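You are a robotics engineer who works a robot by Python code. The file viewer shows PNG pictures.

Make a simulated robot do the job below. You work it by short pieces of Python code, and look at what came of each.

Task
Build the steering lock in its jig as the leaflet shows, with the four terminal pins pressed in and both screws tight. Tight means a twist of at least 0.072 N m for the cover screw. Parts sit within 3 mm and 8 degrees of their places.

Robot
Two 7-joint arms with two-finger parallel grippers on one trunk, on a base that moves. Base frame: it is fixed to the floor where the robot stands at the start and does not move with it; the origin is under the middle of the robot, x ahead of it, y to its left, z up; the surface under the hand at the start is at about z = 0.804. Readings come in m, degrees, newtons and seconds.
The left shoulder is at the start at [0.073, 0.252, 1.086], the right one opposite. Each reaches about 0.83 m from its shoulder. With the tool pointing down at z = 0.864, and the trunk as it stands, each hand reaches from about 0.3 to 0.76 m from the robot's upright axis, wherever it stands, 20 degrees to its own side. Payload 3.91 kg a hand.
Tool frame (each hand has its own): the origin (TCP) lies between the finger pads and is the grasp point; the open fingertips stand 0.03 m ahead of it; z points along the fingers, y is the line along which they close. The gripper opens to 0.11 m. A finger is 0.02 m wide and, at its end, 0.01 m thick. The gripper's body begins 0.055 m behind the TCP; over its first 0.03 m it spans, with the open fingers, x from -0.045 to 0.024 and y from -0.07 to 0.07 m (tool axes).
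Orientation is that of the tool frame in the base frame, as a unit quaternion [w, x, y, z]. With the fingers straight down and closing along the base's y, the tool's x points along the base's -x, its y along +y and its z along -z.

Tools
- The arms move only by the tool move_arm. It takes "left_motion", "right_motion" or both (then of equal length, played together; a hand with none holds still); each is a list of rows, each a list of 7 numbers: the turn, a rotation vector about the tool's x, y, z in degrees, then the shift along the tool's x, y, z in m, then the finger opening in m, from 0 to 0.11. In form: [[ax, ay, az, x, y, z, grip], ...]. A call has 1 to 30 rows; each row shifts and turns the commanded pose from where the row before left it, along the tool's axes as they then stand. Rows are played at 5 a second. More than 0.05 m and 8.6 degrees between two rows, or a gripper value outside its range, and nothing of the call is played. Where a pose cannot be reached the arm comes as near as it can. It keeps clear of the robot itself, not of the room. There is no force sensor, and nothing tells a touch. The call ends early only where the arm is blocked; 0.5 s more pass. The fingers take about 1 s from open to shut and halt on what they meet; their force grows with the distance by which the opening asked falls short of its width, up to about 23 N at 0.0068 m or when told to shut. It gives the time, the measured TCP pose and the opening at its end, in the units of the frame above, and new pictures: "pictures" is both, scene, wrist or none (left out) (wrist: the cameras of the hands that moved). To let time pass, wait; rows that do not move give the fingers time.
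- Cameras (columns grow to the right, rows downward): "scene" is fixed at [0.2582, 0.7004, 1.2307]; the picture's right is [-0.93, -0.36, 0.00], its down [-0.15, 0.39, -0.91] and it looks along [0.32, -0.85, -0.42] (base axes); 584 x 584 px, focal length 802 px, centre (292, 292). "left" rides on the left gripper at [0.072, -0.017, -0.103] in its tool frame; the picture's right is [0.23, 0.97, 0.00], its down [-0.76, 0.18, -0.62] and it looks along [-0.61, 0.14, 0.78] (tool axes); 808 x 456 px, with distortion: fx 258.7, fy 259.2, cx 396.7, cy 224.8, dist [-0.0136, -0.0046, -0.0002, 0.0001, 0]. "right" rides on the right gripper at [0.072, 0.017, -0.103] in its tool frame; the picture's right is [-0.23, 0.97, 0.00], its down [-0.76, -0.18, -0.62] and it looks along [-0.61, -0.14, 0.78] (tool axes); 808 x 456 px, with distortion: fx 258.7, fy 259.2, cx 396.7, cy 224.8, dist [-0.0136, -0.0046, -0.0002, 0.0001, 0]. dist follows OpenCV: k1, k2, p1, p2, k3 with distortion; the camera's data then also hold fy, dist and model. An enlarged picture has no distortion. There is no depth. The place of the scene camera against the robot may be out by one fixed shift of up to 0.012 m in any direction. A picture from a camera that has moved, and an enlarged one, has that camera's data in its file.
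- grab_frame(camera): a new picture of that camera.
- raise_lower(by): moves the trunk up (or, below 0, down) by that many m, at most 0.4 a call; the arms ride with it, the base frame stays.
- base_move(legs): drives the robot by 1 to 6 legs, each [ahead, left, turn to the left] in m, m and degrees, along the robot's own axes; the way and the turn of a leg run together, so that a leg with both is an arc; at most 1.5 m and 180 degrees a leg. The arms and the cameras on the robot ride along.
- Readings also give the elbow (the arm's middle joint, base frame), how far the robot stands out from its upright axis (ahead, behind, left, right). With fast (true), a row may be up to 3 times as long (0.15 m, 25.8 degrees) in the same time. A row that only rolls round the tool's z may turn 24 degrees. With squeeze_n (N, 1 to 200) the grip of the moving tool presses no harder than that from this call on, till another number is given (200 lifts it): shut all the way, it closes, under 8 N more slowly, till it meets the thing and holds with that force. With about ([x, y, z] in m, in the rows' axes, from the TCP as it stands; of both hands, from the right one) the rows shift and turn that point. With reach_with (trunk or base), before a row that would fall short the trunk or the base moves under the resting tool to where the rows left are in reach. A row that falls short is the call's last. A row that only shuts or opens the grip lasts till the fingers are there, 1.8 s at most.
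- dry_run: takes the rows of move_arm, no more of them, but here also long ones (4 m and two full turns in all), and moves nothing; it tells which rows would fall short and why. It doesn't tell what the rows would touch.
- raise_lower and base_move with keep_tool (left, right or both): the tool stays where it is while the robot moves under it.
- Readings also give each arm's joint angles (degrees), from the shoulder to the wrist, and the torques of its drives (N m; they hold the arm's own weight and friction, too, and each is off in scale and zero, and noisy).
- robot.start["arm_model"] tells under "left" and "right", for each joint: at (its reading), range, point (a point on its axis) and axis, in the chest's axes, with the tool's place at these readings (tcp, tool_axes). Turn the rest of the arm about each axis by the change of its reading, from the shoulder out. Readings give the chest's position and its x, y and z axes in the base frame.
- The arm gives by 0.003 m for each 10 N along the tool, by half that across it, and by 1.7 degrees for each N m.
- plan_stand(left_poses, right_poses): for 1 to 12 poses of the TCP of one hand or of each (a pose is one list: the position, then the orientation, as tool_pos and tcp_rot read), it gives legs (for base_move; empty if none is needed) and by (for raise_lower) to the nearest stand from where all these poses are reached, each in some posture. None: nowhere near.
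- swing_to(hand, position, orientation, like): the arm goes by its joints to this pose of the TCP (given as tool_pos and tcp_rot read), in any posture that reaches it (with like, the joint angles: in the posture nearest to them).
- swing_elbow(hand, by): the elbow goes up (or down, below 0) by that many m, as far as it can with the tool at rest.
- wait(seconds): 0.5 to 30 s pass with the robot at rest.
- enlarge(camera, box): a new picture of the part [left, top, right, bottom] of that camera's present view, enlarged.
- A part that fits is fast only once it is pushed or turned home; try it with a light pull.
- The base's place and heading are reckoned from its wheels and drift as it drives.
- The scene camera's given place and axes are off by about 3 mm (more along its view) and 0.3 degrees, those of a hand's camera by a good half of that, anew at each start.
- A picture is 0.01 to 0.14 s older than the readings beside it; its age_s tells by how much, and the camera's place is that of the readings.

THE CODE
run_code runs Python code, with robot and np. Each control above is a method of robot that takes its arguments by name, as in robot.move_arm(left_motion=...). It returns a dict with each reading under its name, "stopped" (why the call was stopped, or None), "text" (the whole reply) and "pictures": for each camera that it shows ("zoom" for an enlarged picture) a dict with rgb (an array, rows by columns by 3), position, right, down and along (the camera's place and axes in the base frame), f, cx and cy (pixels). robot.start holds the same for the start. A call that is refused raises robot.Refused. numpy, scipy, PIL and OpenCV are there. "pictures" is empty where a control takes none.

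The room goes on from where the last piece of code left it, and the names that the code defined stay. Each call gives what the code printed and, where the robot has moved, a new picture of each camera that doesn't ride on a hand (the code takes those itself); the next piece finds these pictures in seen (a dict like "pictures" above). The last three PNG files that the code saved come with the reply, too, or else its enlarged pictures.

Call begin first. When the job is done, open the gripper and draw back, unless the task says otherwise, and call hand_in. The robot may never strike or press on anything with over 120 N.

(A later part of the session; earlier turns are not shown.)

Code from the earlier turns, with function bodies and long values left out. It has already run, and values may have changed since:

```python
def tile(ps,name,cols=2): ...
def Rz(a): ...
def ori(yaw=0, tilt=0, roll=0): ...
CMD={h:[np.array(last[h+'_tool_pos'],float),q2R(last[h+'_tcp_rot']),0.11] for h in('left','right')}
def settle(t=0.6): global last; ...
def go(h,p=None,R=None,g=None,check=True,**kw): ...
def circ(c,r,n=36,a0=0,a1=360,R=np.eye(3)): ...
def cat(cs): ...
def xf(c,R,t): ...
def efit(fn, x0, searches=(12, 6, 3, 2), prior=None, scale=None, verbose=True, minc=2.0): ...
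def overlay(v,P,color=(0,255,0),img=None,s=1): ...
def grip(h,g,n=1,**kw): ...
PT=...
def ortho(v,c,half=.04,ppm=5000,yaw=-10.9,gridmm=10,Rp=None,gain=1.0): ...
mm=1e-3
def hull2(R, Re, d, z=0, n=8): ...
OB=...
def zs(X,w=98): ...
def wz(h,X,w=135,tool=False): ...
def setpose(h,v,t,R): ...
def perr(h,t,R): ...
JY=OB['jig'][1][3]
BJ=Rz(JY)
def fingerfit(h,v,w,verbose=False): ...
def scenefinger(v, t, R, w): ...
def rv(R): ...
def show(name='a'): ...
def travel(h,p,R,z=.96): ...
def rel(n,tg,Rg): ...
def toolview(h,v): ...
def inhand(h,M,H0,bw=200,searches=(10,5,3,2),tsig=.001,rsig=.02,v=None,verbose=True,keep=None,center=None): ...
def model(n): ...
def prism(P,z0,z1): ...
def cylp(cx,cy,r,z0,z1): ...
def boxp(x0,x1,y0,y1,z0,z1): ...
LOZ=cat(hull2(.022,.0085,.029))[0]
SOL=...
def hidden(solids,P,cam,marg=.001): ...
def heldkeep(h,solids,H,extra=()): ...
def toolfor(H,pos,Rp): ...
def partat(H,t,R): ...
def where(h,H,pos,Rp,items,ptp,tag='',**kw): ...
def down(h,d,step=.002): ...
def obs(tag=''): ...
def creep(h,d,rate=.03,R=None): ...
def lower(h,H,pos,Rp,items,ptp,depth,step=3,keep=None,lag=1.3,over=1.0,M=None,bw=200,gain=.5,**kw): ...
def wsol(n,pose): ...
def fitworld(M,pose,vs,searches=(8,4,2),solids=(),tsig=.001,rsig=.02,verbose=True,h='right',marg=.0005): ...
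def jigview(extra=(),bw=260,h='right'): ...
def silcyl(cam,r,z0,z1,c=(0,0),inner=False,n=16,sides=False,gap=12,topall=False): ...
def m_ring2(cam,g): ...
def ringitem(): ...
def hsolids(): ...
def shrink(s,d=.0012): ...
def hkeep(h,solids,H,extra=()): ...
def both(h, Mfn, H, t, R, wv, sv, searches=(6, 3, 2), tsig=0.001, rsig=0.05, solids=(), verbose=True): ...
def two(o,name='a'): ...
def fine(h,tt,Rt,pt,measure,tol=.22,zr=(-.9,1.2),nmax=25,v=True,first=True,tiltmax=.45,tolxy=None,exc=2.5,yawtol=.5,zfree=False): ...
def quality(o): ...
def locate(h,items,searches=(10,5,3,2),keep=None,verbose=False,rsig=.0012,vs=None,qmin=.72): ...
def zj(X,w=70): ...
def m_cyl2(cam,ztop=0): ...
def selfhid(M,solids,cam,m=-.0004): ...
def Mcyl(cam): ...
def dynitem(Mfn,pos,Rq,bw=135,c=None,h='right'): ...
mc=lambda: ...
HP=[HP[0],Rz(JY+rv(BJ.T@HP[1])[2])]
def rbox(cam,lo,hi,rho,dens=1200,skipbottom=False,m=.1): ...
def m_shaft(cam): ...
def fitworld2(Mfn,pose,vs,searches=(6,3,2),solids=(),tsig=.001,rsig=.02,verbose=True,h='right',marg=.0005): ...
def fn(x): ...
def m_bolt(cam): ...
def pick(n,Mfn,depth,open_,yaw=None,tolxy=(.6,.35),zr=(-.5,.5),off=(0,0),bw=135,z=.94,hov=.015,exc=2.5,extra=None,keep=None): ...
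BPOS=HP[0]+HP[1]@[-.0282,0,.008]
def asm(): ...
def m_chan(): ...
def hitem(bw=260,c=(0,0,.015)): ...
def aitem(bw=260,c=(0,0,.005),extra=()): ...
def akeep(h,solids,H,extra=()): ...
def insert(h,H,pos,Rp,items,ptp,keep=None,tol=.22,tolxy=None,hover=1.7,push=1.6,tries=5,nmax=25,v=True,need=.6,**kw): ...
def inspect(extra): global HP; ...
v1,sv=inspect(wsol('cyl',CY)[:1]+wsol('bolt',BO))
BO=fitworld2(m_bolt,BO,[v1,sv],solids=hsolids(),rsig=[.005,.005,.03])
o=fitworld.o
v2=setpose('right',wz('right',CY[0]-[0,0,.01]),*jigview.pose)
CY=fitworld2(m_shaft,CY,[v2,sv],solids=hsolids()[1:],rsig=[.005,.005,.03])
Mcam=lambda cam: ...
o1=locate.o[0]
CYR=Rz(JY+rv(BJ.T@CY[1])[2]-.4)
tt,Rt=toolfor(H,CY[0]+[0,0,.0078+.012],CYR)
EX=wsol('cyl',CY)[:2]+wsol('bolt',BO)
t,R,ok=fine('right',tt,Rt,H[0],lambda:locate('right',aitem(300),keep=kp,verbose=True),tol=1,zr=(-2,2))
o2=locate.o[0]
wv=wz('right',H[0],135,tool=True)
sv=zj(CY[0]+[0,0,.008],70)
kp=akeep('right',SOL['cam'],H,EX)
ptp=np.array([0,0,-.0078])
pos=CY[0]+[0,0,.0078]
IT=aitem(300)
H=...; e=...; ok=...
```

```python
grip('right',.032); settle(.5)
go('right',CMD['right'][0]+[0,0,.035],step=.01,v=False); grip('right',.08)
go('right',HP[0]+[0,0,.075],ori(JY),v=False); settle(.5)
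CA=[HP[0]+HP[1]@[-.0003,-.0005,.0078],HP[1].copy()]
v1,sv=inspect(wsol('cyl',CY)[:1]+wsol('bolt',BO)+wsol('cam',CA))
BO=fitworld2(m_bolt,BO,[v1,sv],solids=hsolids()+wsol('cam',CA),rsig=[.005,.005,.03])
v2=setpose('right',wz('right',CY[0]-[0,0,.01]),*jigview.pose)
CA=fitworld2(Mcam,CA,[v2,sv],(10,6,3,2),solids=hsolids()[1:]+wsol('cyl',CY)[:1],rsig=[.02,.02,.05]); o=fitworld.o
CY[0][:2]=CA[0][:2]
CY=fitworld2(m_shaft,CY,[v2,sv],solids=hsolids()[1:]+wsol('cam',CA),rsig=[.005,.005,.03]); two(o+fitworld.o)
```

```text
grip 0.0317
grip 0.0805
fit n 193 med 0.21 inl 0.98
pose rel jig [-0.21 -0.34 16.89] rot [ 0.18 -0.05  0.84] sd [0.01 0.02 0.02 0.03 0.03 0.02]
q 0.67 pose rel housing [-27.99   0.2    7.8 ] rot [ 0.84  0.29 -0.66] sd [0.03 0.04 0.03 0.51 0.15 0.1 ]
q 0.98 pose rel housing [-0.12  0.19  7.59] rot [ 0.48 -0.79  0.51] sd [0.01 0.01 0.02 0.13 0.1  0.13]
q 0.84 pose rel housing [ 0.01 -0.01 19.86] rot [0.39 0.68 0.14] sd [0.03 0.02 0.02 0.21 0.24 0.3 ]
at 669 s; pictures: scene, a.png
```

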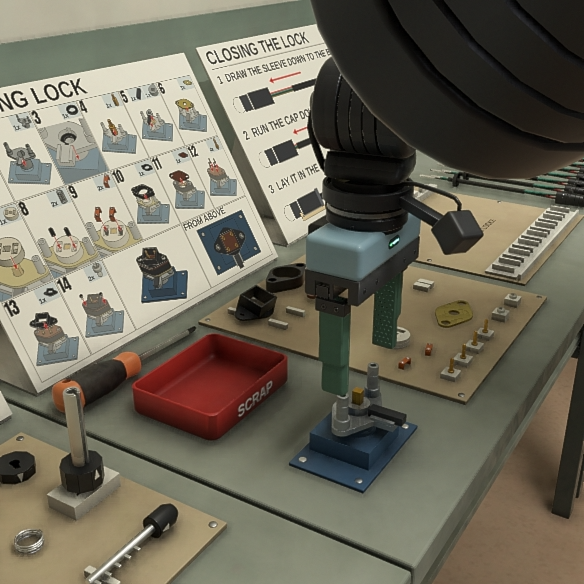

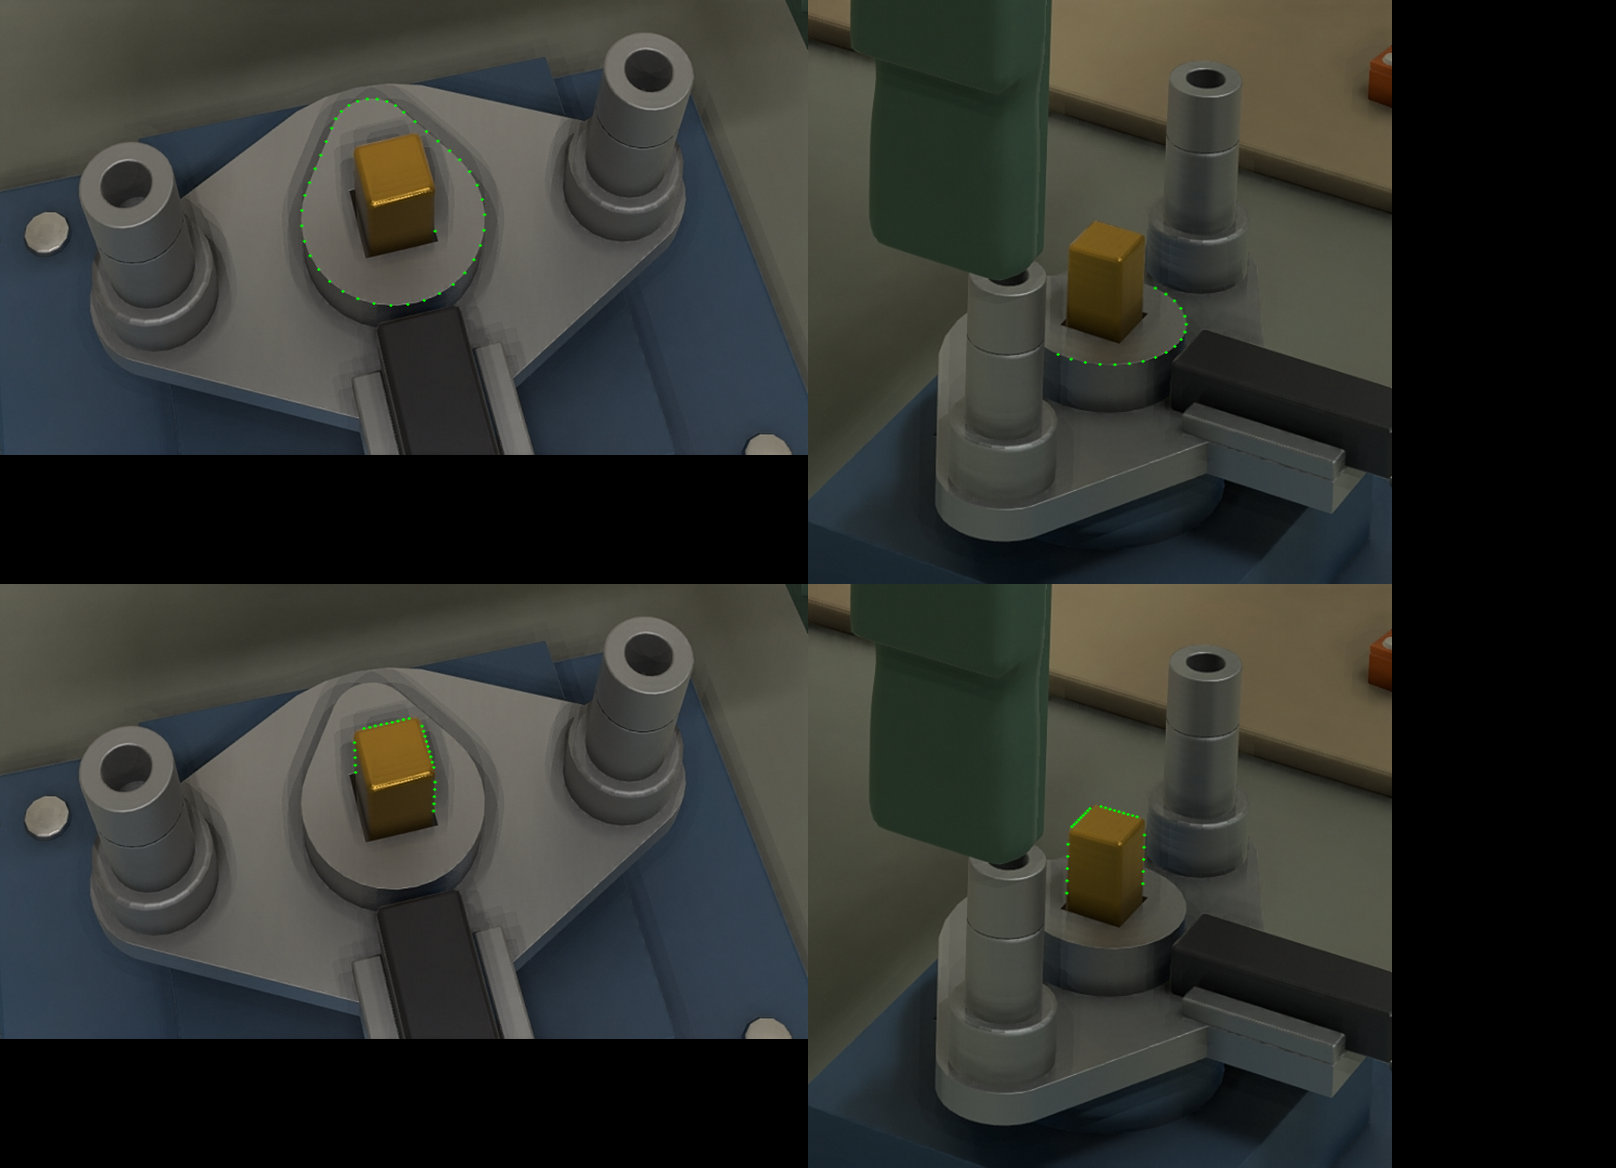

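```python
SOL['yel']=[prism(LOZ,-.003,0)]
Myel=lambda cam:model('yel')
t,R,ok=pick('yel',Myel,.0025,.054,yaw=OB['yel'][1][3]+90,tolxy=(.6,.5),zr=(-.4,.4),bw=260); o1=locate.o[0]; assert ok
H=rel('yel',t,R)
grip('right',.0,squeeze_n=4); settle(1.5); grip('right',.0,squeeze_n=10); settle(.5)
go('right',CMD['right'][0]+[0,0,.02],step=.006,v=False); settle(.5)
H=inhand('right',model('yel'),H,260)
two([o1]+inhand.o+[(zs(CMD['right'][0]-[0,0,.03],90),np.zeros((1,3)),0)])
```

```text
grip 0.055
fine True iters 0 e [ 0.25 -0.4  -1.11] rot [-0.22 -0.14  0.01]
fine True iters 2 e [ 0.28 -0.06  0.17] rot [-0.25 -0.23 -0.01]
q 0.98
grip 0.0433
grip 0.0428
fit n 124 med 0.12 inl 0.94
in hand [ 0.11  0.18 27.97] shift [ 0.01 -0.07 -0.09] turn [-0.14  0.04 -0.02] sd [0.06 0.02 0.13 0.2  0.12 0.04]
at 686 s; pictures: scene, a.png
```

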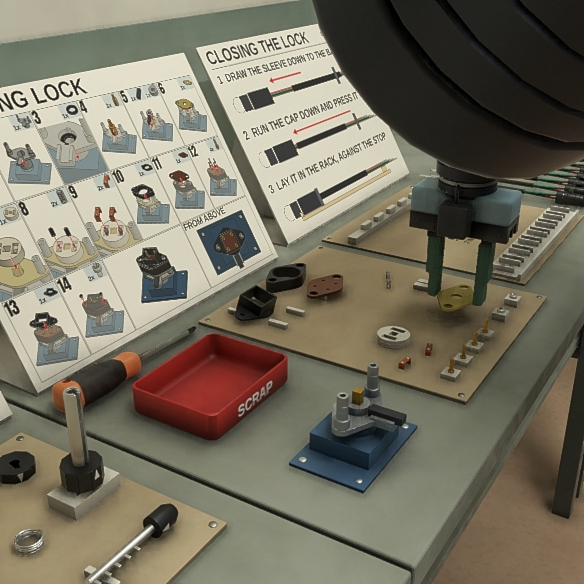

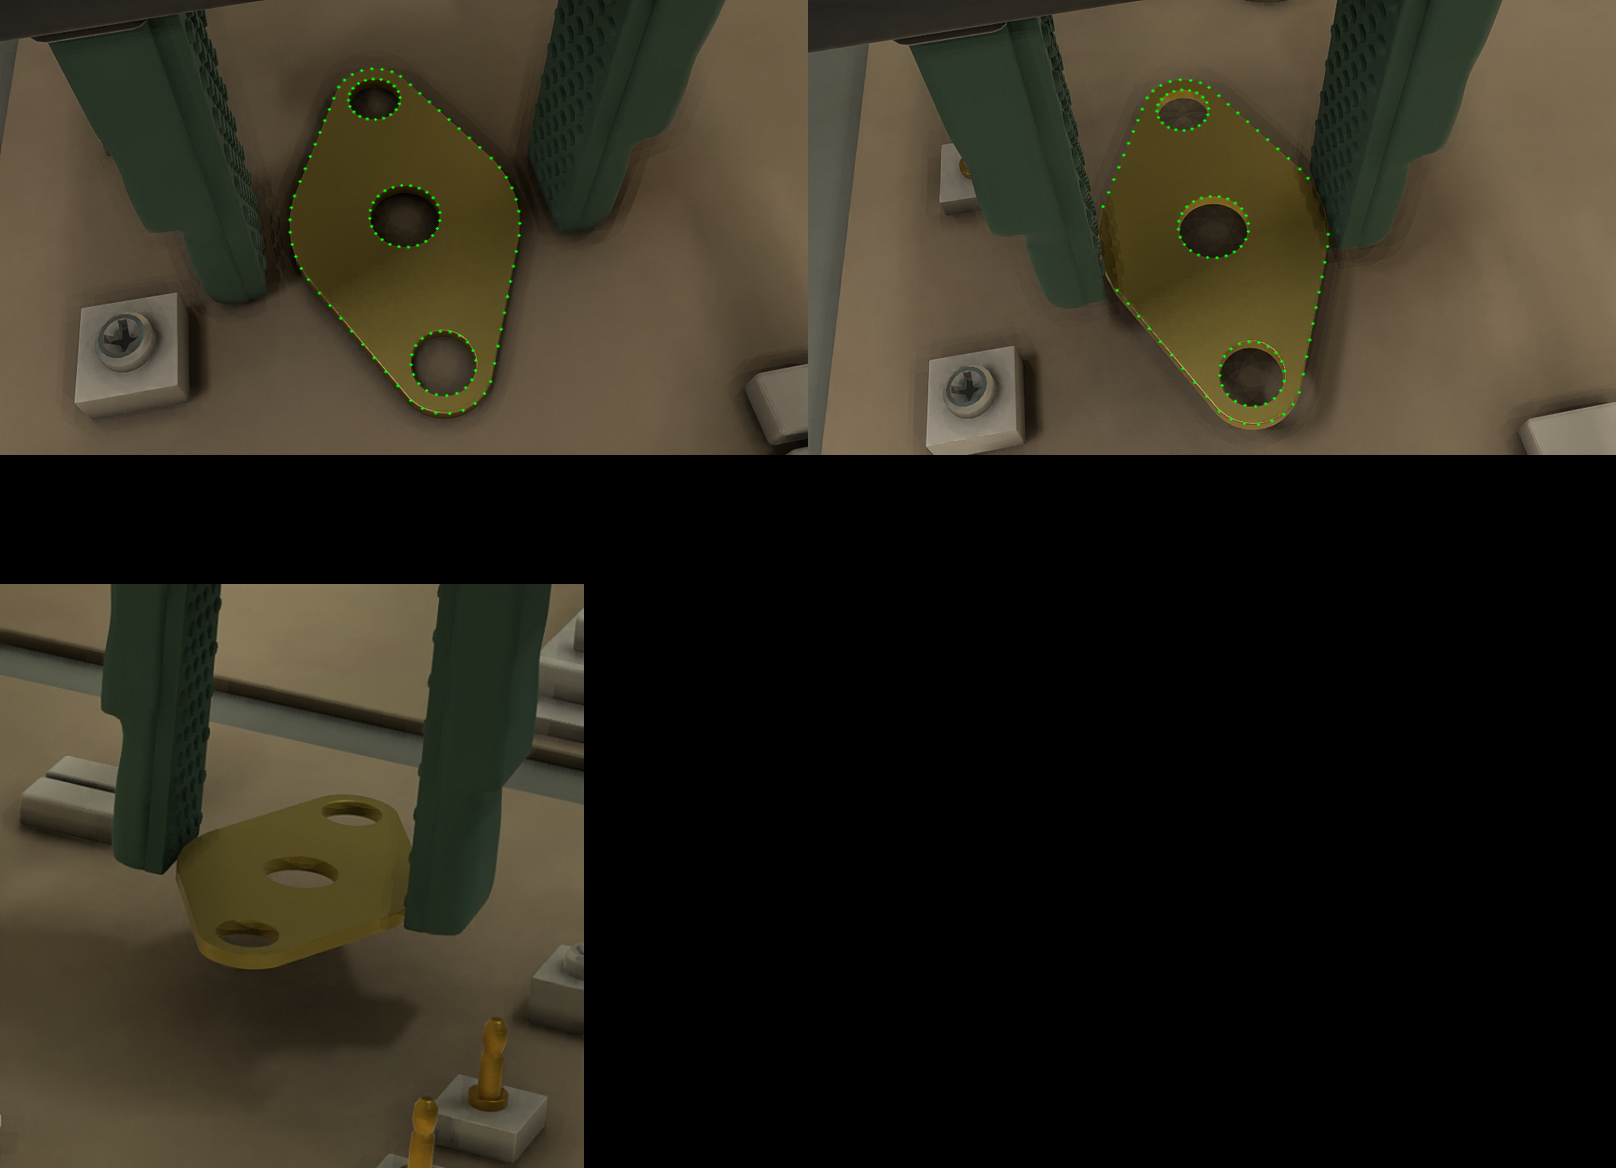

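```python
EX=wsol('cyl',CY)[:2]+wsol('bolt',BO)+wsol('cam',CA)
def hover_measure(n,Mfn,H,pos,Rq,IT,EX,up=.012,bw=135,sw=80,z=.95,rsig=.02):
    tt,Rt=toolfor(H,pos+[0,0,up],Rq); travel('right',tt+[0,0,.015],Rt,z=z)
    kp=akeep('right',SOL[n],H,EX)
    t,R,ok=fine('right',tt,Rt,H[0],lambda:locate('right',IT,keep=kp),tol=1,zr=(-2,2)); o2=locate.o[0]; print('locate q',round(locate.q,2),(locate.sd[:3]*1000).round(2))
    wv=wz('right',H[0],bw,tool=True); sv=zj(pos+[0,0,up/2],sw)
    H=both('right',Mfn,H,t,R,wv,sv,solids=hsolids()+EX,rsig=rsig)
    return H,[o2]+both.o
pos=HP[0]+[0,0,.0299+.003]; ptp=np.array([0,0,-.003]); IT=aitem(330,(0,-.005,0))
H,o=hover_measure('yel',Myel,H,pos,HP[1],IT,EX,bw=260,sw=100); two(o)
```

```text
fine True iters 0 e [-0.59 -0.68 -1.77] rot [-0.54  0.13  0.29]
locate q 0.95 [0.03 0.08 0.2 ]
fit n 223 med 0.25 inl 0.88
in hand [ 0.32  0.21 27.91] shift [ 0.21  0.02 -0.06] turn [ 0.29 -0.43 -0.05] axis [ 0.008 -0.003 -1.   ] sd [0.02 0.01 0.01 0.09 0.03 0.04]
at 692 s; pictures: scene, a.png
```

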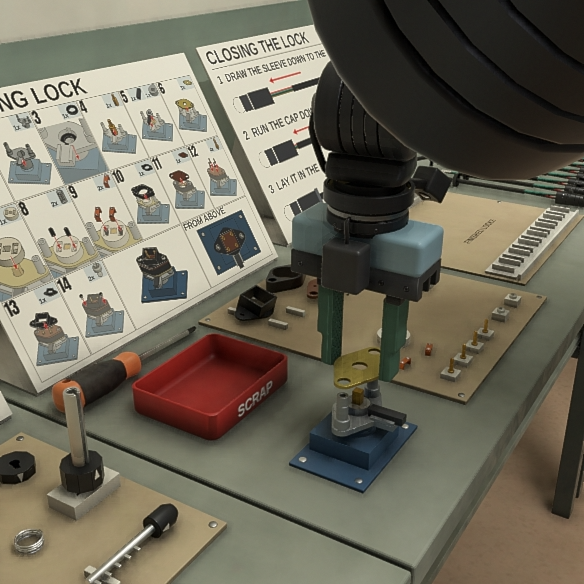

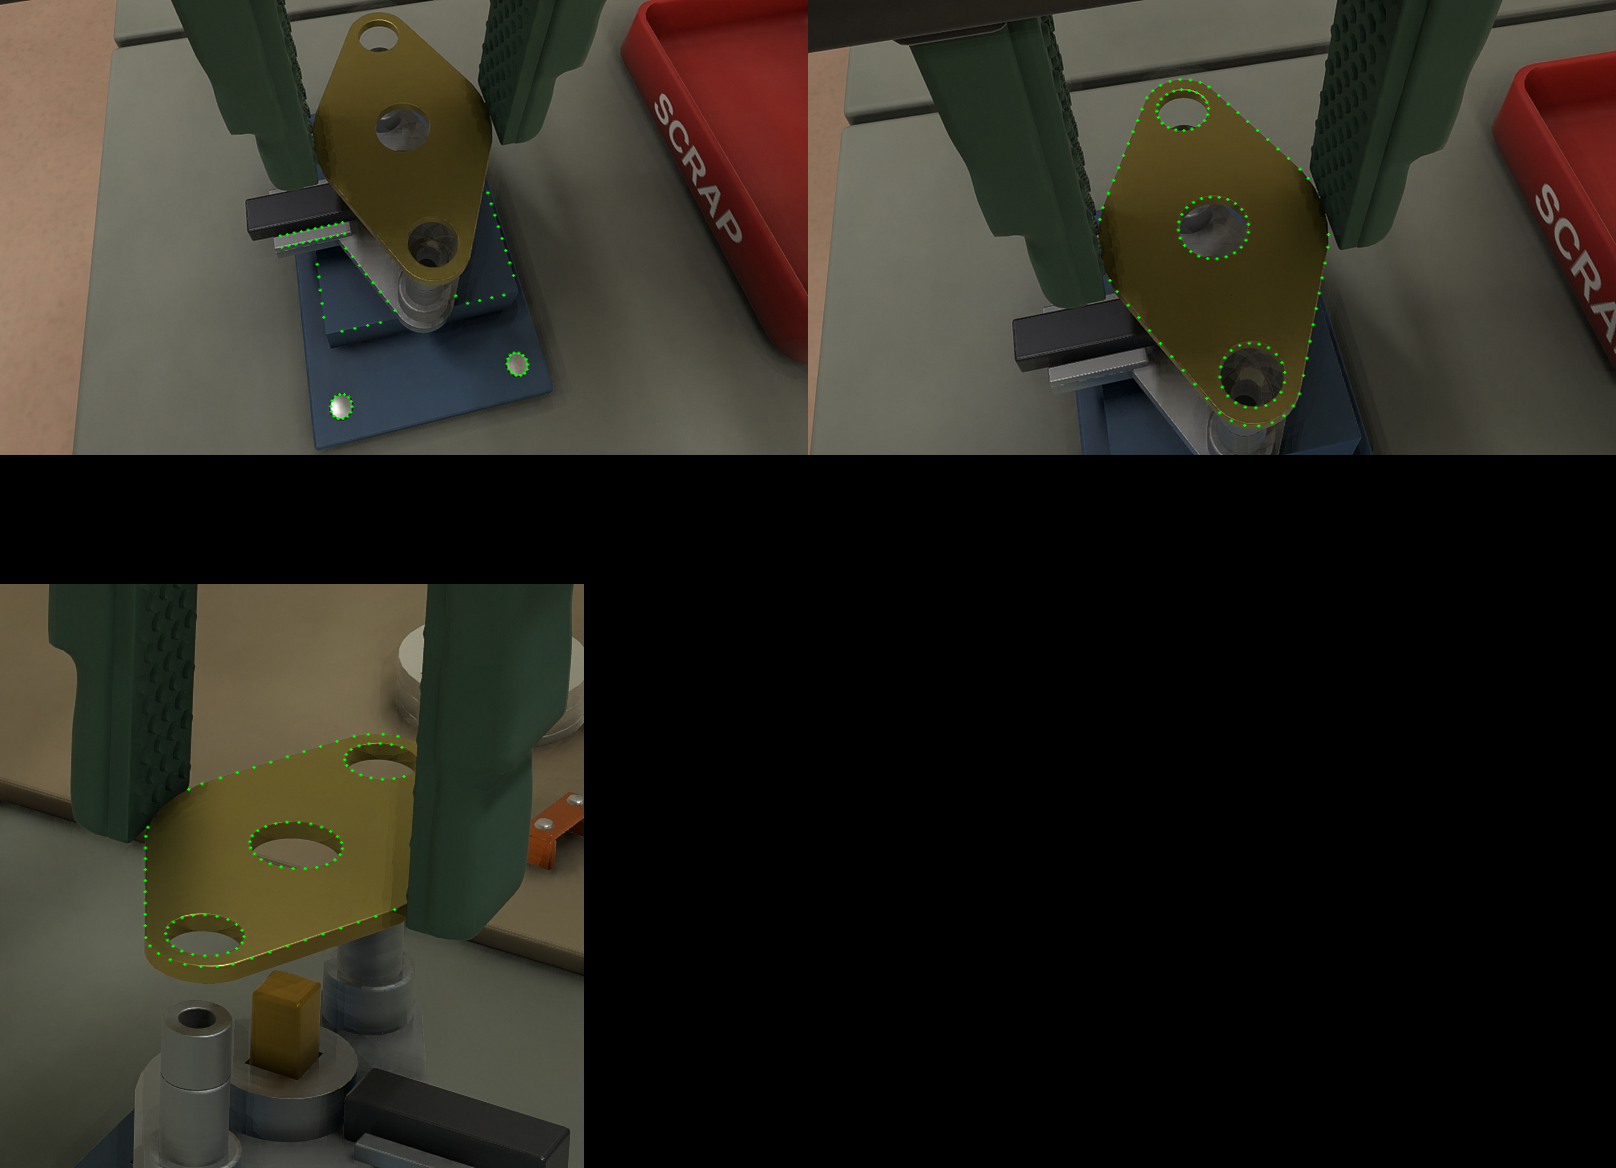

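```python
def insert(h,H,pos,Rp,items,ptp,keep=None,tol=.22,tolxy=None,hover=1.7,push=1.6,tries=5,nmax=25,v=True,need=.6,M=None,yawtol=.5,**kw):
    ptp=np.array(ptp)
    for k in range(tries):
        pt=H[0]+H[1]@ptp
        tt,Rt=toolfor(H,pos+[0,0,hover*mm],Rp)
        t,R,ok=fine(h,tt,Rt,pt,lambda:locate(h,items,keep=keep,**kw),tol=tol,tolxy=tolxy,zr=(.4-hover,1.2),nmax=nmax,v=v,yawtol=yawtol)
        e=Rp.T@(t+R@pt-(pos+Rp@ptp))*1000; print('hover',e.round(2),ok)
        if not ok: continue
        go(h,CMD[h][0]+[0,0,-(e[2]+push)*mm],v=False); settle(.5)
        e=where(h,H,pos,Rp,items,ptp,'push',keep=keep,**kw)
        if M is not None:
            Hn=inhand(h,M,H,v=locate.o[0][0],verbose=False,tsig=.0005); d=np.linalg.norm(rv(Hn[1]@H[1].T)); print('  slip mm',((Hn[0]-H[0])*1000).round(2),'deg',d.round(2))
            if d>1.5 or np.linalg.norm(Hn[0]-H[0])>.001: insert.H=Hn; return None
        if e[2]<-need: return True
    return False
H=((H[0]+np.array([.00011,.00018,.02797]))/2,H[1])
kp=akeep('right',SOL['yel'],H,EX)
ok=insert('right',H,pos,HP[1],IT,ptp,kp,tol=.22,M=model('yel'),yawtol=.3); print(ok)
if ok:
    e,H,ok=lower('right',H,pos,HP[1],IT,ptp,20.6,step=3,keep=kp,over=0,M=model('yel')); print(ok)
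two([locate.o[0],(zj(HP[0]+[0,0,.015],90),np.zeros((1,3)),0)])
```

```text
fine True iters 5 e [0.12 0.08 0.19] rot [-0.38 -0.42 -0.22]
hover [0.05 0.14 1.89] True
push part err [ 0.08  0.03 -0.68] rot [ 0.02 -0.47 -0.22] act-cmd [-1.25 -1.68 -2.3 ]
  slip mm [-0. -0. -0.] deg 0.45
True
start part err [ 0.08  0.04 -0.69] rot [ 0.01 -0.47 -0.22] act-cmd [-1.25 -1.67 -2.3 ]
down 3.0 part err [ 0.2  -0.18 -3.  ] rot [-0.3  -0.31 -0.16] act-cmd [-1.09 -2.05 -1.54]
down 3.0 part err [-0.25  0.21 -5.71] rot [-0.35 -0.11 -0.05] act-cmd [-1.38 -1.54 -1.47]
down 3.0 part err [  0.29   0.09 -10.63] rot [ 0.09 -0.45  0.13] act-cmd [-1.14 -1.78 -3.35]
down 3.0 part err [ -0.47  -0.1  -13.16] rot [-0.21 -0.21  0.08] act-cmd [-1.66 -1.74 -3.15]
down 3.0 part err [ -0.02   0.07 -16.09] rot [-0.31 -0.38  0.05] act-cmd [-1.43 -1.62 -3.23]
down 3.0 part err [  0.03   0.05 -18.17] rot [-0.35 -0.38  0.05] act-cmd [-1.39 -1.61 -2.39]
down 2.4 part err [ -0.43  -0.21 -20.16] rot [-0.16 -0.16  0.1 ] act-cmd [-1.9  -1.87 -1.78]
down 1.0 part err [ -0.41  -0.13 -21.22] rot [-0.08 -0.14  0.06] act-cmd [-2.1  -1.87 -1.88]
True
at 708 s; pictures: scene, a.png
```

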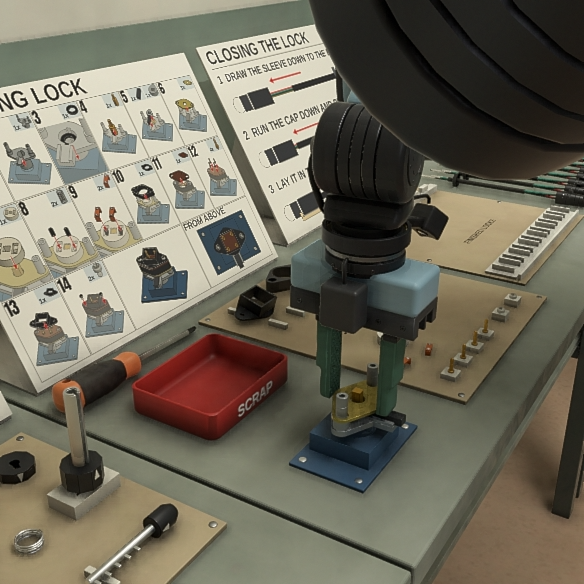

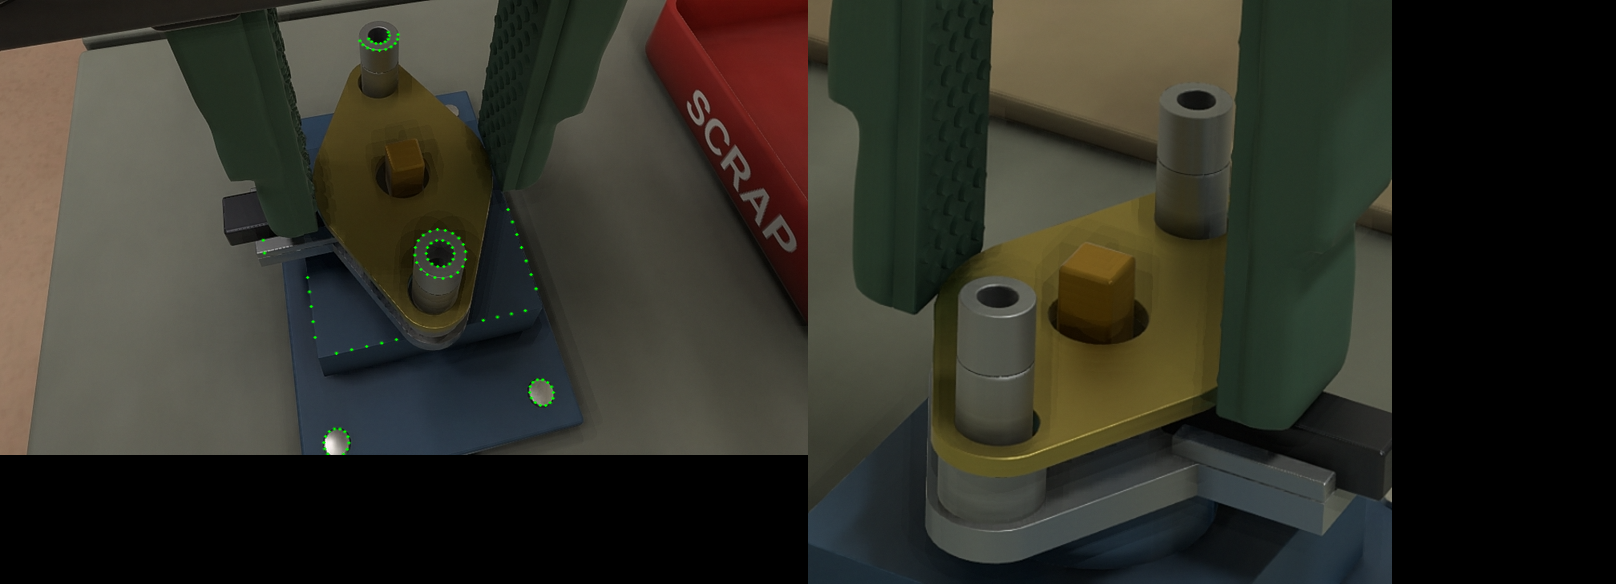

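```python
grip('right',.052); settle(.5)
go('right',CMD['right'][0]+[0,0,.035],step=.01,v=False); grip('right',.08)
go('right',HP[0]+[0,0,.075],ori(JY),v=False); settle(.5)
YE=[HP[0]+[0,0,.0117],HP[1].copy()]
EX=wsol('cyl',CY)[:1]+wsol('bolt',BO)+wsol('yel',YE)
HJ=HP
v1,sv=inspect(wsol('bolt',BO)+wsol('yel',YE)+wsol('cyl',CY)[:1]); o0=fitworld.o
YE=fitworld2(Myel,YE,[v1,sv],solids=hsolids()[1:3]+wsol('cyl',CY)[:1],rsig=.02); o=fitworld.o
v2=setpose('right',wz('right',CY[0]-[0,0,.005]),*jigview.pose)
CY=fitworld2(m_shaft,CY,[v2,sv],solids=hsolids()[1:]+wsol('yel',YE),rsig=[.005,.005,.03]); two(o+fitworld.o)
```

```text
grip 0.0521
grip 0.0797
fit n 160 med 0.18 inl 0.93
pose rel jig [-0.06  0.28 16.87] rot [ 0.24 -0.09  0.77] sd [0.02 0.02 0.02 0.03 0.04 0.02]
q 0.92 pose rel housing [-0.46 -0.11 11.13] rot [-0.01 -0.28 -0.13] sd [0.01 0.02 0.02 0.04 0.06 0.03]
q 1.00 pose rel housing [-0.02 -0.03 19.98] rot [0.5  0.64 0.25] sd [0.02 0.01 0.03 0.2  0.17 0.25]
at 715 s; pictures: scene, a.png
```

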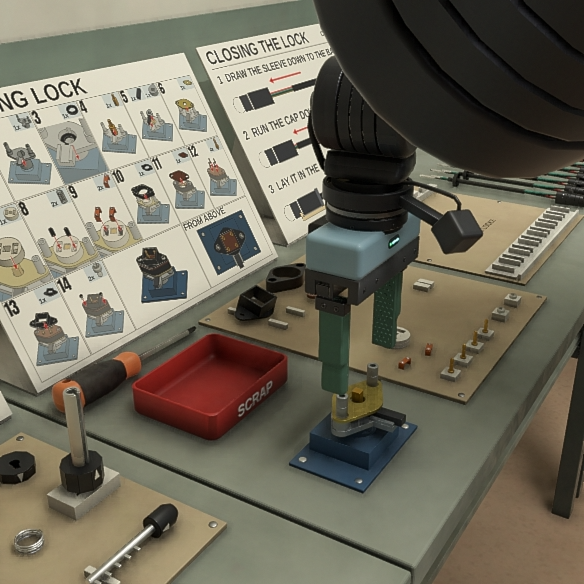

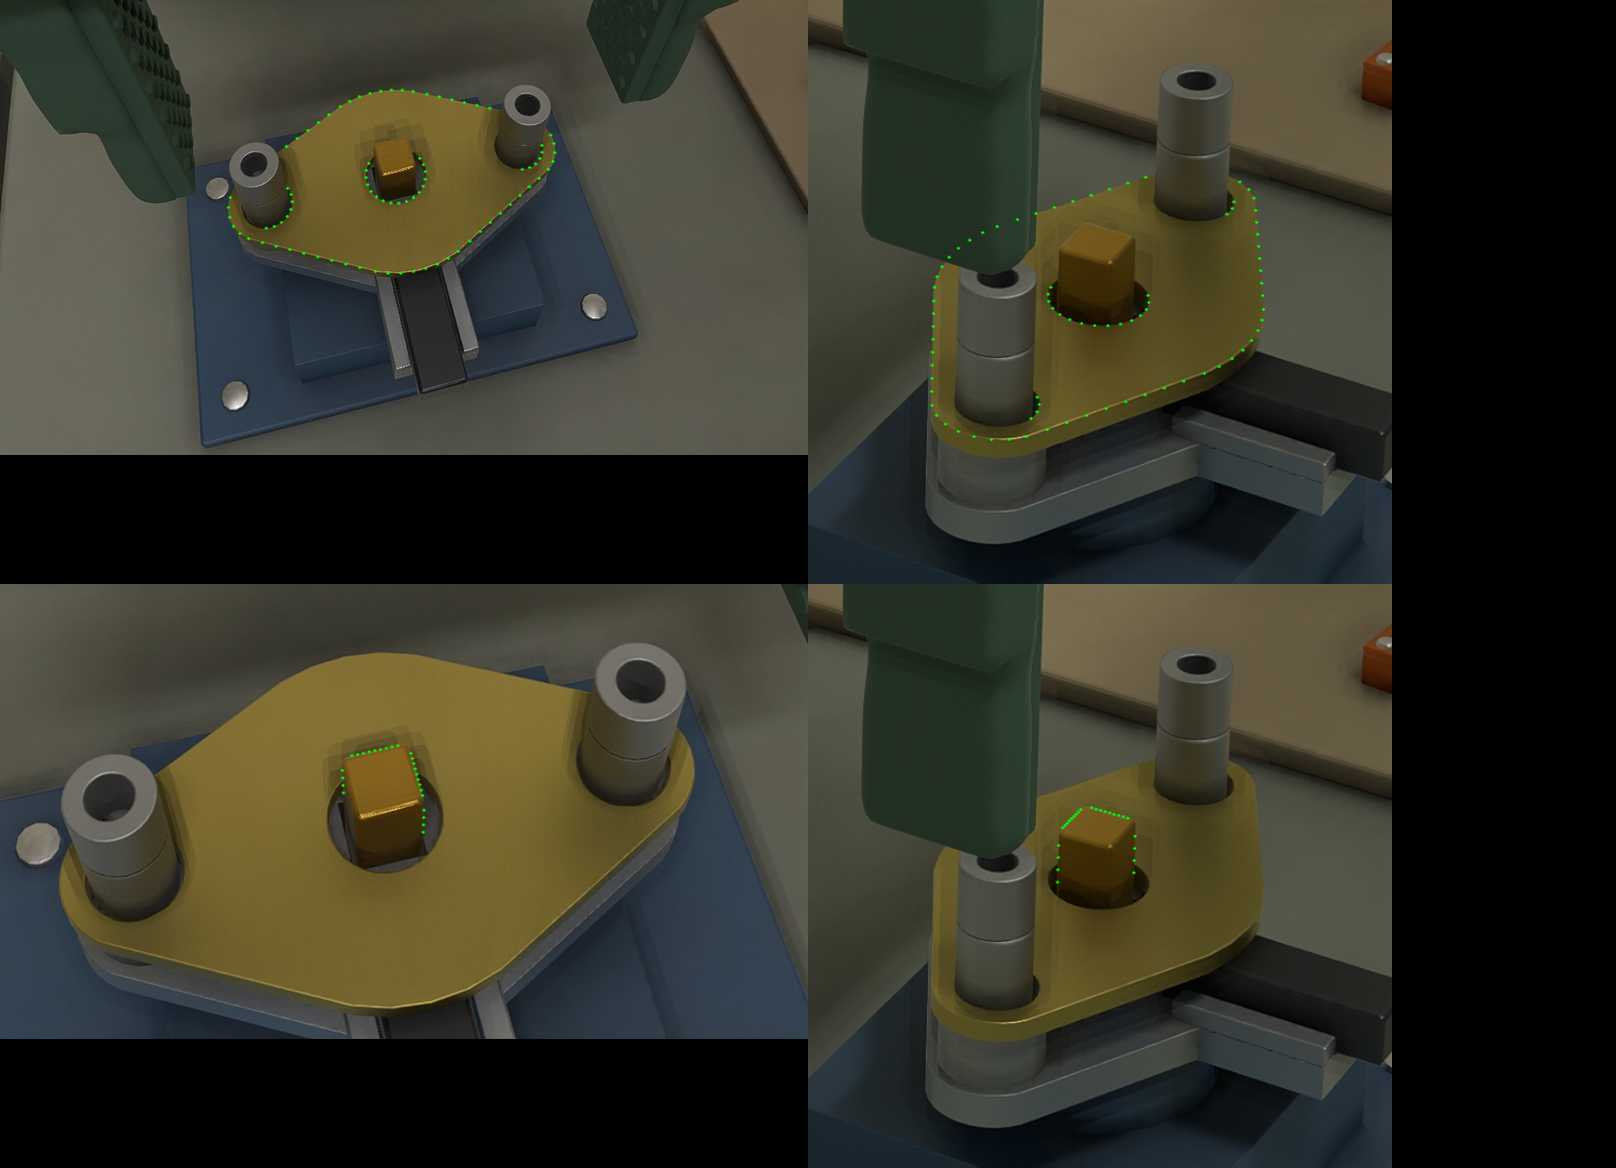

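```python
SOL['rotor']=[cylp(0,0,.018,-.010,0)]
Mrot=lambda cam:model('rotor')
t,R,ok=pick('rotor',Mrot,.006,.043,yaw=OB['rotor'][1][3]+90,tolxy=(.6,.5),zr=(-.8,.8),bw=160); o1=locate.o[0]; assert ok
H=rel('rotor',t,R)
grip('right',.0,squeeze_n=4); settle(1.5); grip('right',.0,squeeze_n=12); settle(.5)
go('right',CMD['right'][0]+[0,0,.02],step=.006,v=False); settle(.5)
H=inhand('right',model('rotor'),H,160)
EX=wsol('cyl',CY)[:1]+wsol('bolt',BO)+wsol('yel',YE)
CYR=Rz(JY+rv(BJ.T@CY[1])[2]-.2)
pos=CY[0]+[0,0,.010]; ptp=np.array([0,0,-.010]); IT=aitem(330,(0,-.005,0),[xf(cat(hull2(*OB['yel'][2][:3])),YE[1],YE[0]+[0,0,.0])])
EX=wsol('cyl',CY)[:1]+wsol('bolt',BO)+[prism(LOZ*.96,-.003,-.001)@YE[1].T+YE[0]]
H,o=hover_measure('rotor',Mrot,H,pos,CYR,IT,EX,bw=160,sw=80); two([o1]+o)
```

```text
grip 0.0449
fine True iters 1 e [-0.27  0.24  0.72] rot [-0.28 -0.03 -0.03]
fine True iters 0 e [-0.02 -0.38 -0.21] rot [-0.33 -0.09 -0.02]
q 0.92
grip 0.0356
grip 0.0356
fit n 111 med 0.19 inl 0.92
in hand [-0.45  0.11 24.49] shift [-0.16 -0.09  0.29] turn [ 0.03 -0.27 -0.08] sd [0.07 0.02 0.12 0.14 0.13 0.05]
fine True iters 2 e [-0.12 -0.19 -1.65] rot [-0.08  0.28 -0.05]
locate q 0.91 [0.02 0.03 0.08]
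fit n 208 med 0.31 inl 0.87
in hand [-0.33  0.14 24.32] shift [ 0.12  0.03 -0.16] turn [ 0.13  0.26 -0.04] axis [ 0.004 -0.002 -1.   ] sd [0.01 0.01 0.01 0.12 0.07 0.09]
at 737 s; pictures: scene, a.png
```

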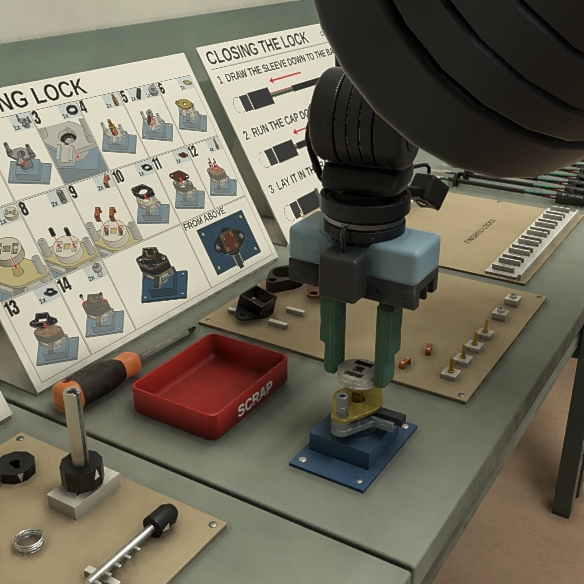

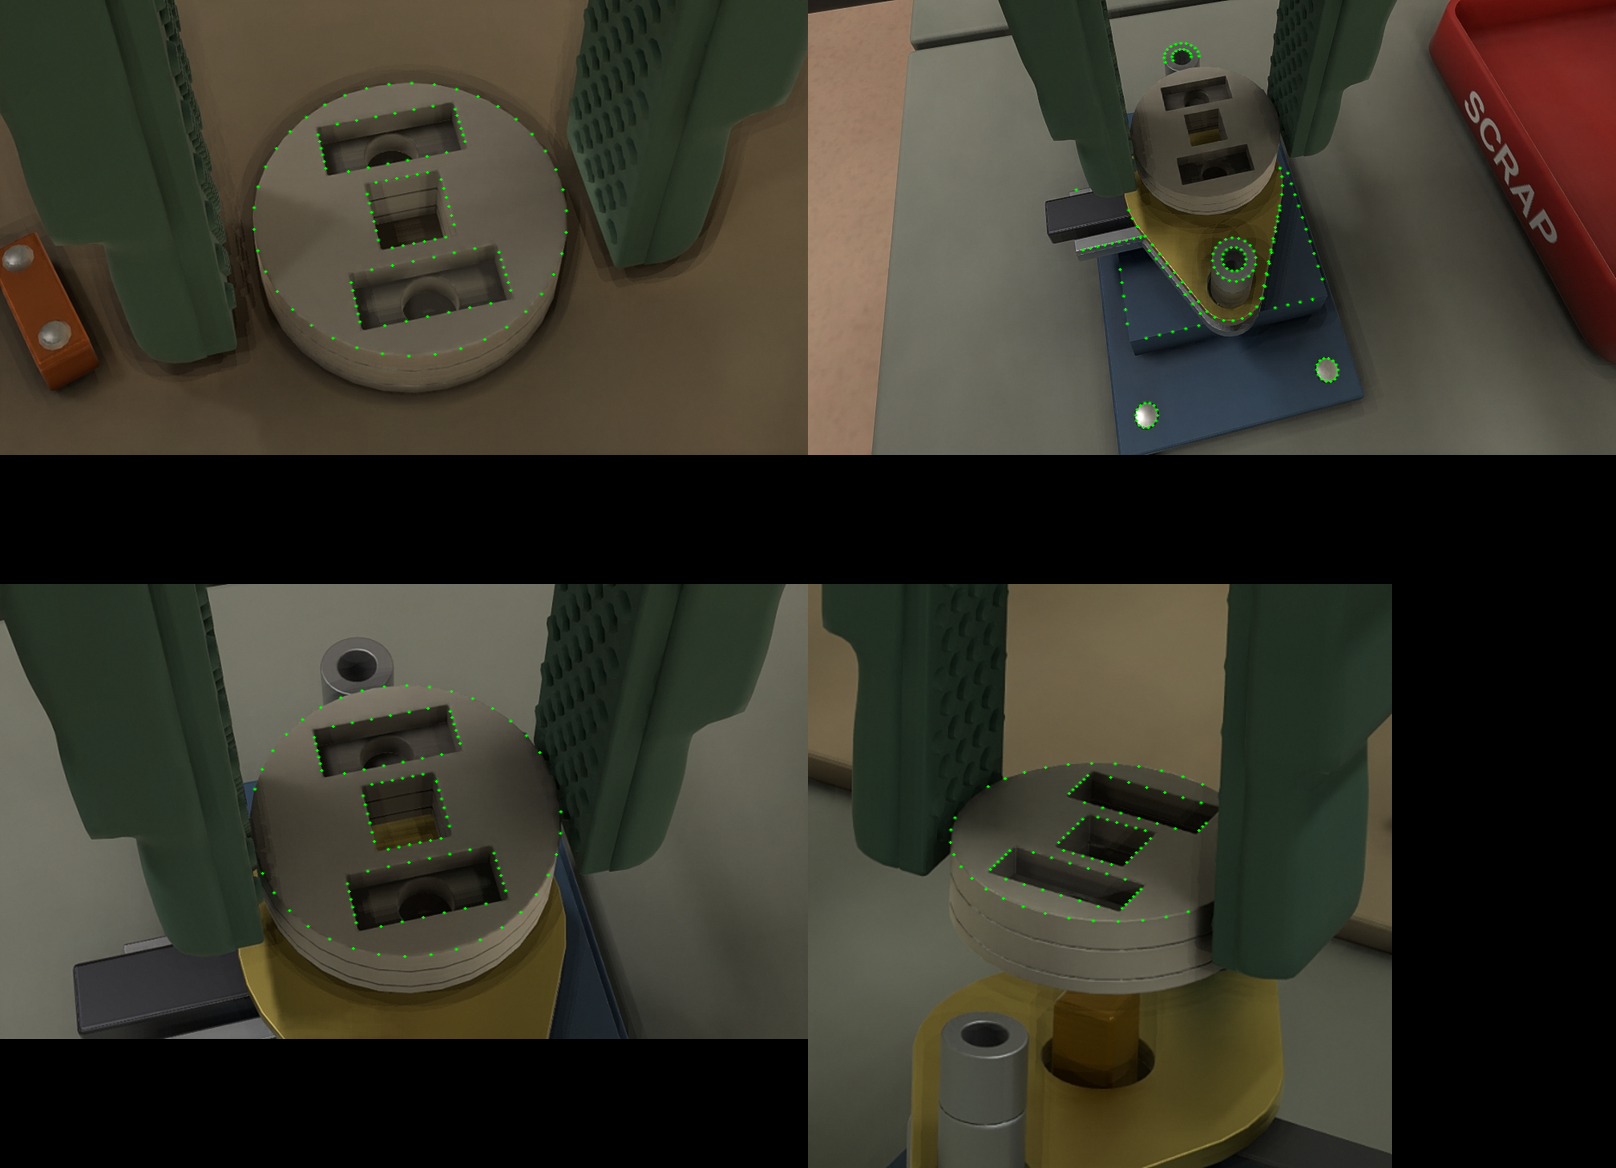

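```python
kp=akeep('right',SOL['rotor'],H,EX)
ok=insert('right',H,pos,CYR,IT,ptp,kp,tol=.22,M=model('rotor')); print(ok)
if ok:
    e,H,ok=lower('right',H,pos,CYR,IT,ptp,8.7,step=2.5,keep=kp,over=0.2); print(ok)
two([locate.o[0],(zj(HP[0]+[0,0,.02],80),np.zeros((1,3)),0)])
```

```text
fine True iters 9 e [0.18 0.05 0.35] rot [-0.37  0.29 -0.02]
hover [0.12 0.15 2.05] True
push part err [ 0.3  -0.03 -2.19] rot [-0.47  0.02 -0.04] act-cmd [-0.02 -1.82 -2.65]
  slip mm [-0.07 -0.03  0.08] deg 0.22
True
start part err [ 0.3  -0.03 -2.18] rot [-0.47  0.02 -0.04] act-cmd [-0.02 -1.82 -2.65]
down 2.5 part err [ 0.26  0.02 -4.17] rot [-0.45  0.02 -0.03] act-cmd [ 0.09 -1.81 -2.13]
down 2.5 part err [ 0.29 -0.   -6.72] rot [-0.45  0.02 -0.04] act-cmd [ 0.25 -1.85 -2.18]
down 2.2 part err [ 0.25  0.02 -8.75] rot [-0.44 -0.01 -0.05] act-cmd [ 0.34 -1.85 -2.03]
True
at 753 s; pictures: scene, a.png
```

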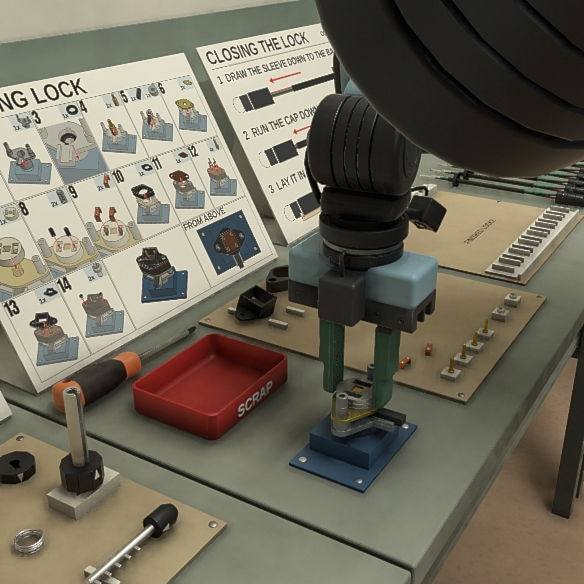

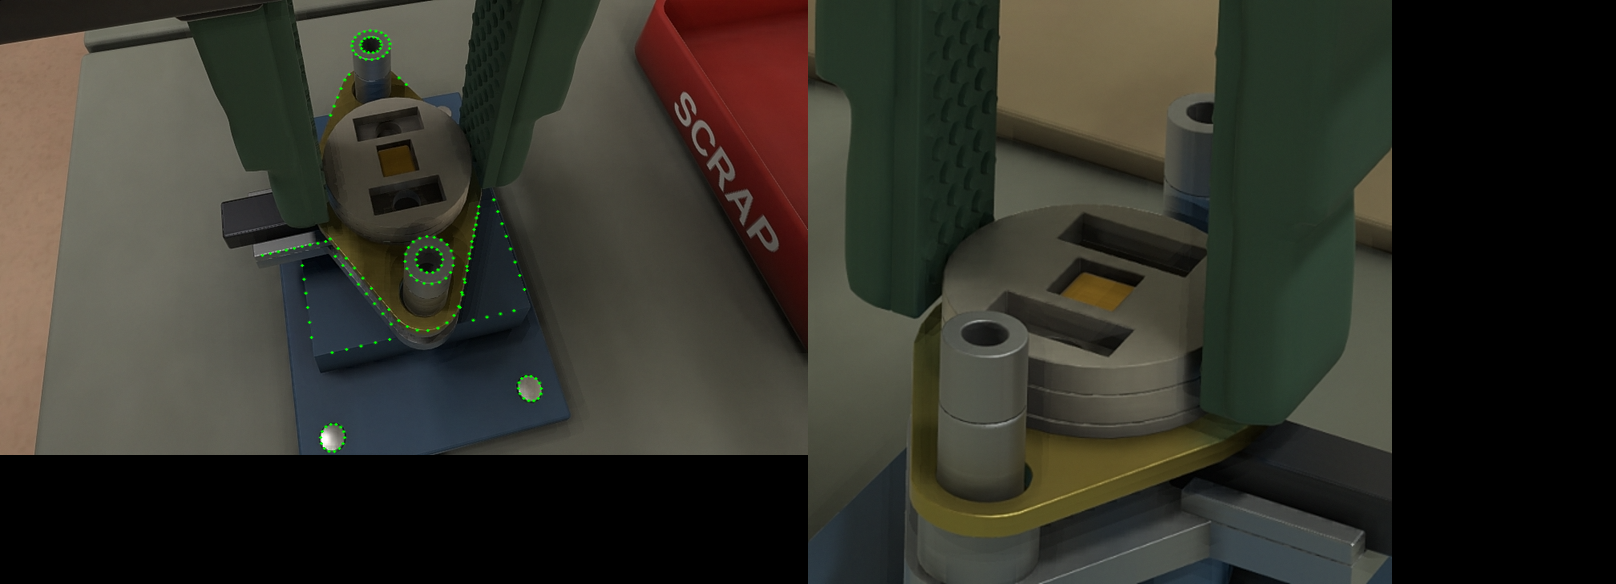

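```python
grip('right',.044); settle(.5)
go('right',CMD['right'][0]+[0,0,.035],step=.01,v=False); grip('right',.08)
go('right',HP[0]+[0,0,.08],ori(JY),v=False); settle(.5)
RO=[HP[0]+[0,0,.0211],HP[1].copy()]
v1,sv=inspect(wsol('bolt',BO)+wsol('yel',YE)+wsol('rotor',RO))
YE=fitworld2(Myel,YE,[v1,sv],solids=hsolids()[1:3]+wsol('rotor',RO),rsig=.02)
v2=setpose('right',wz('right',RO[0]),*jigview.pose)
RO=fitworld2(Mrot,RO,[v2,sv],solids=hsolids()[1:3],rsig=.02); o=fitworld.o
go('right',HP[0]+HP[1]@[.066,-.015,.07],ori(JY),v=False); settle(.5)
v1=jigview(wsol('bolt',BO)+wsol('yel',YE),bw=330); v3=setpose('right',wz('right',RO[0]),*jigview.pose)
x=efit(lambda x:[(v3,*xf(cat([circ((x[0],s*x[1]+x[3],-.004),x[2],24) for s in(1,-1)]),RO[1],RO[0]))],[0,.01,.0031,0],(6,3,2),scale=.001,minc=1); print(x*1000)
tile([overlay(*o[0][:2])[::-1,::-1],ortho(v3,RO[0]-[0,0,.004],.02,14000,JY,5,gain=1.5),zs(PT['sp1']/2+PT['sp2']/2,40),overlay(*o[1][:2])],'a')
```

```text
grip 0.0438
grip 0.0796
fit n 169 med 0.21 inl 0.93
pose rel jig [-0.08  0.34 16.91] rot [ 0.22 -0.09  0.77] sd [0.02 0.02 0.02 0.03 0.04 0.02]
q 0.94 pose rel housing [-0.44 -0.1  11.15] rot [-0.09 -0.35 -0.13] sd [0.01 0.02 0.03 0.04 0.09 0.03]
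q 0.96 pose rel housing [ 0.21 -0.03 21.07] rot [ 0.05 -0.03 -0.09] sd [0.01 0.01 0.01 0.05 0.05 0.04]
fit n 47 med 0.2 inl 0.81
[-0.1084 10.0058  3.2666  0.0194]
at 762 s; pictures: scene, a.png
```

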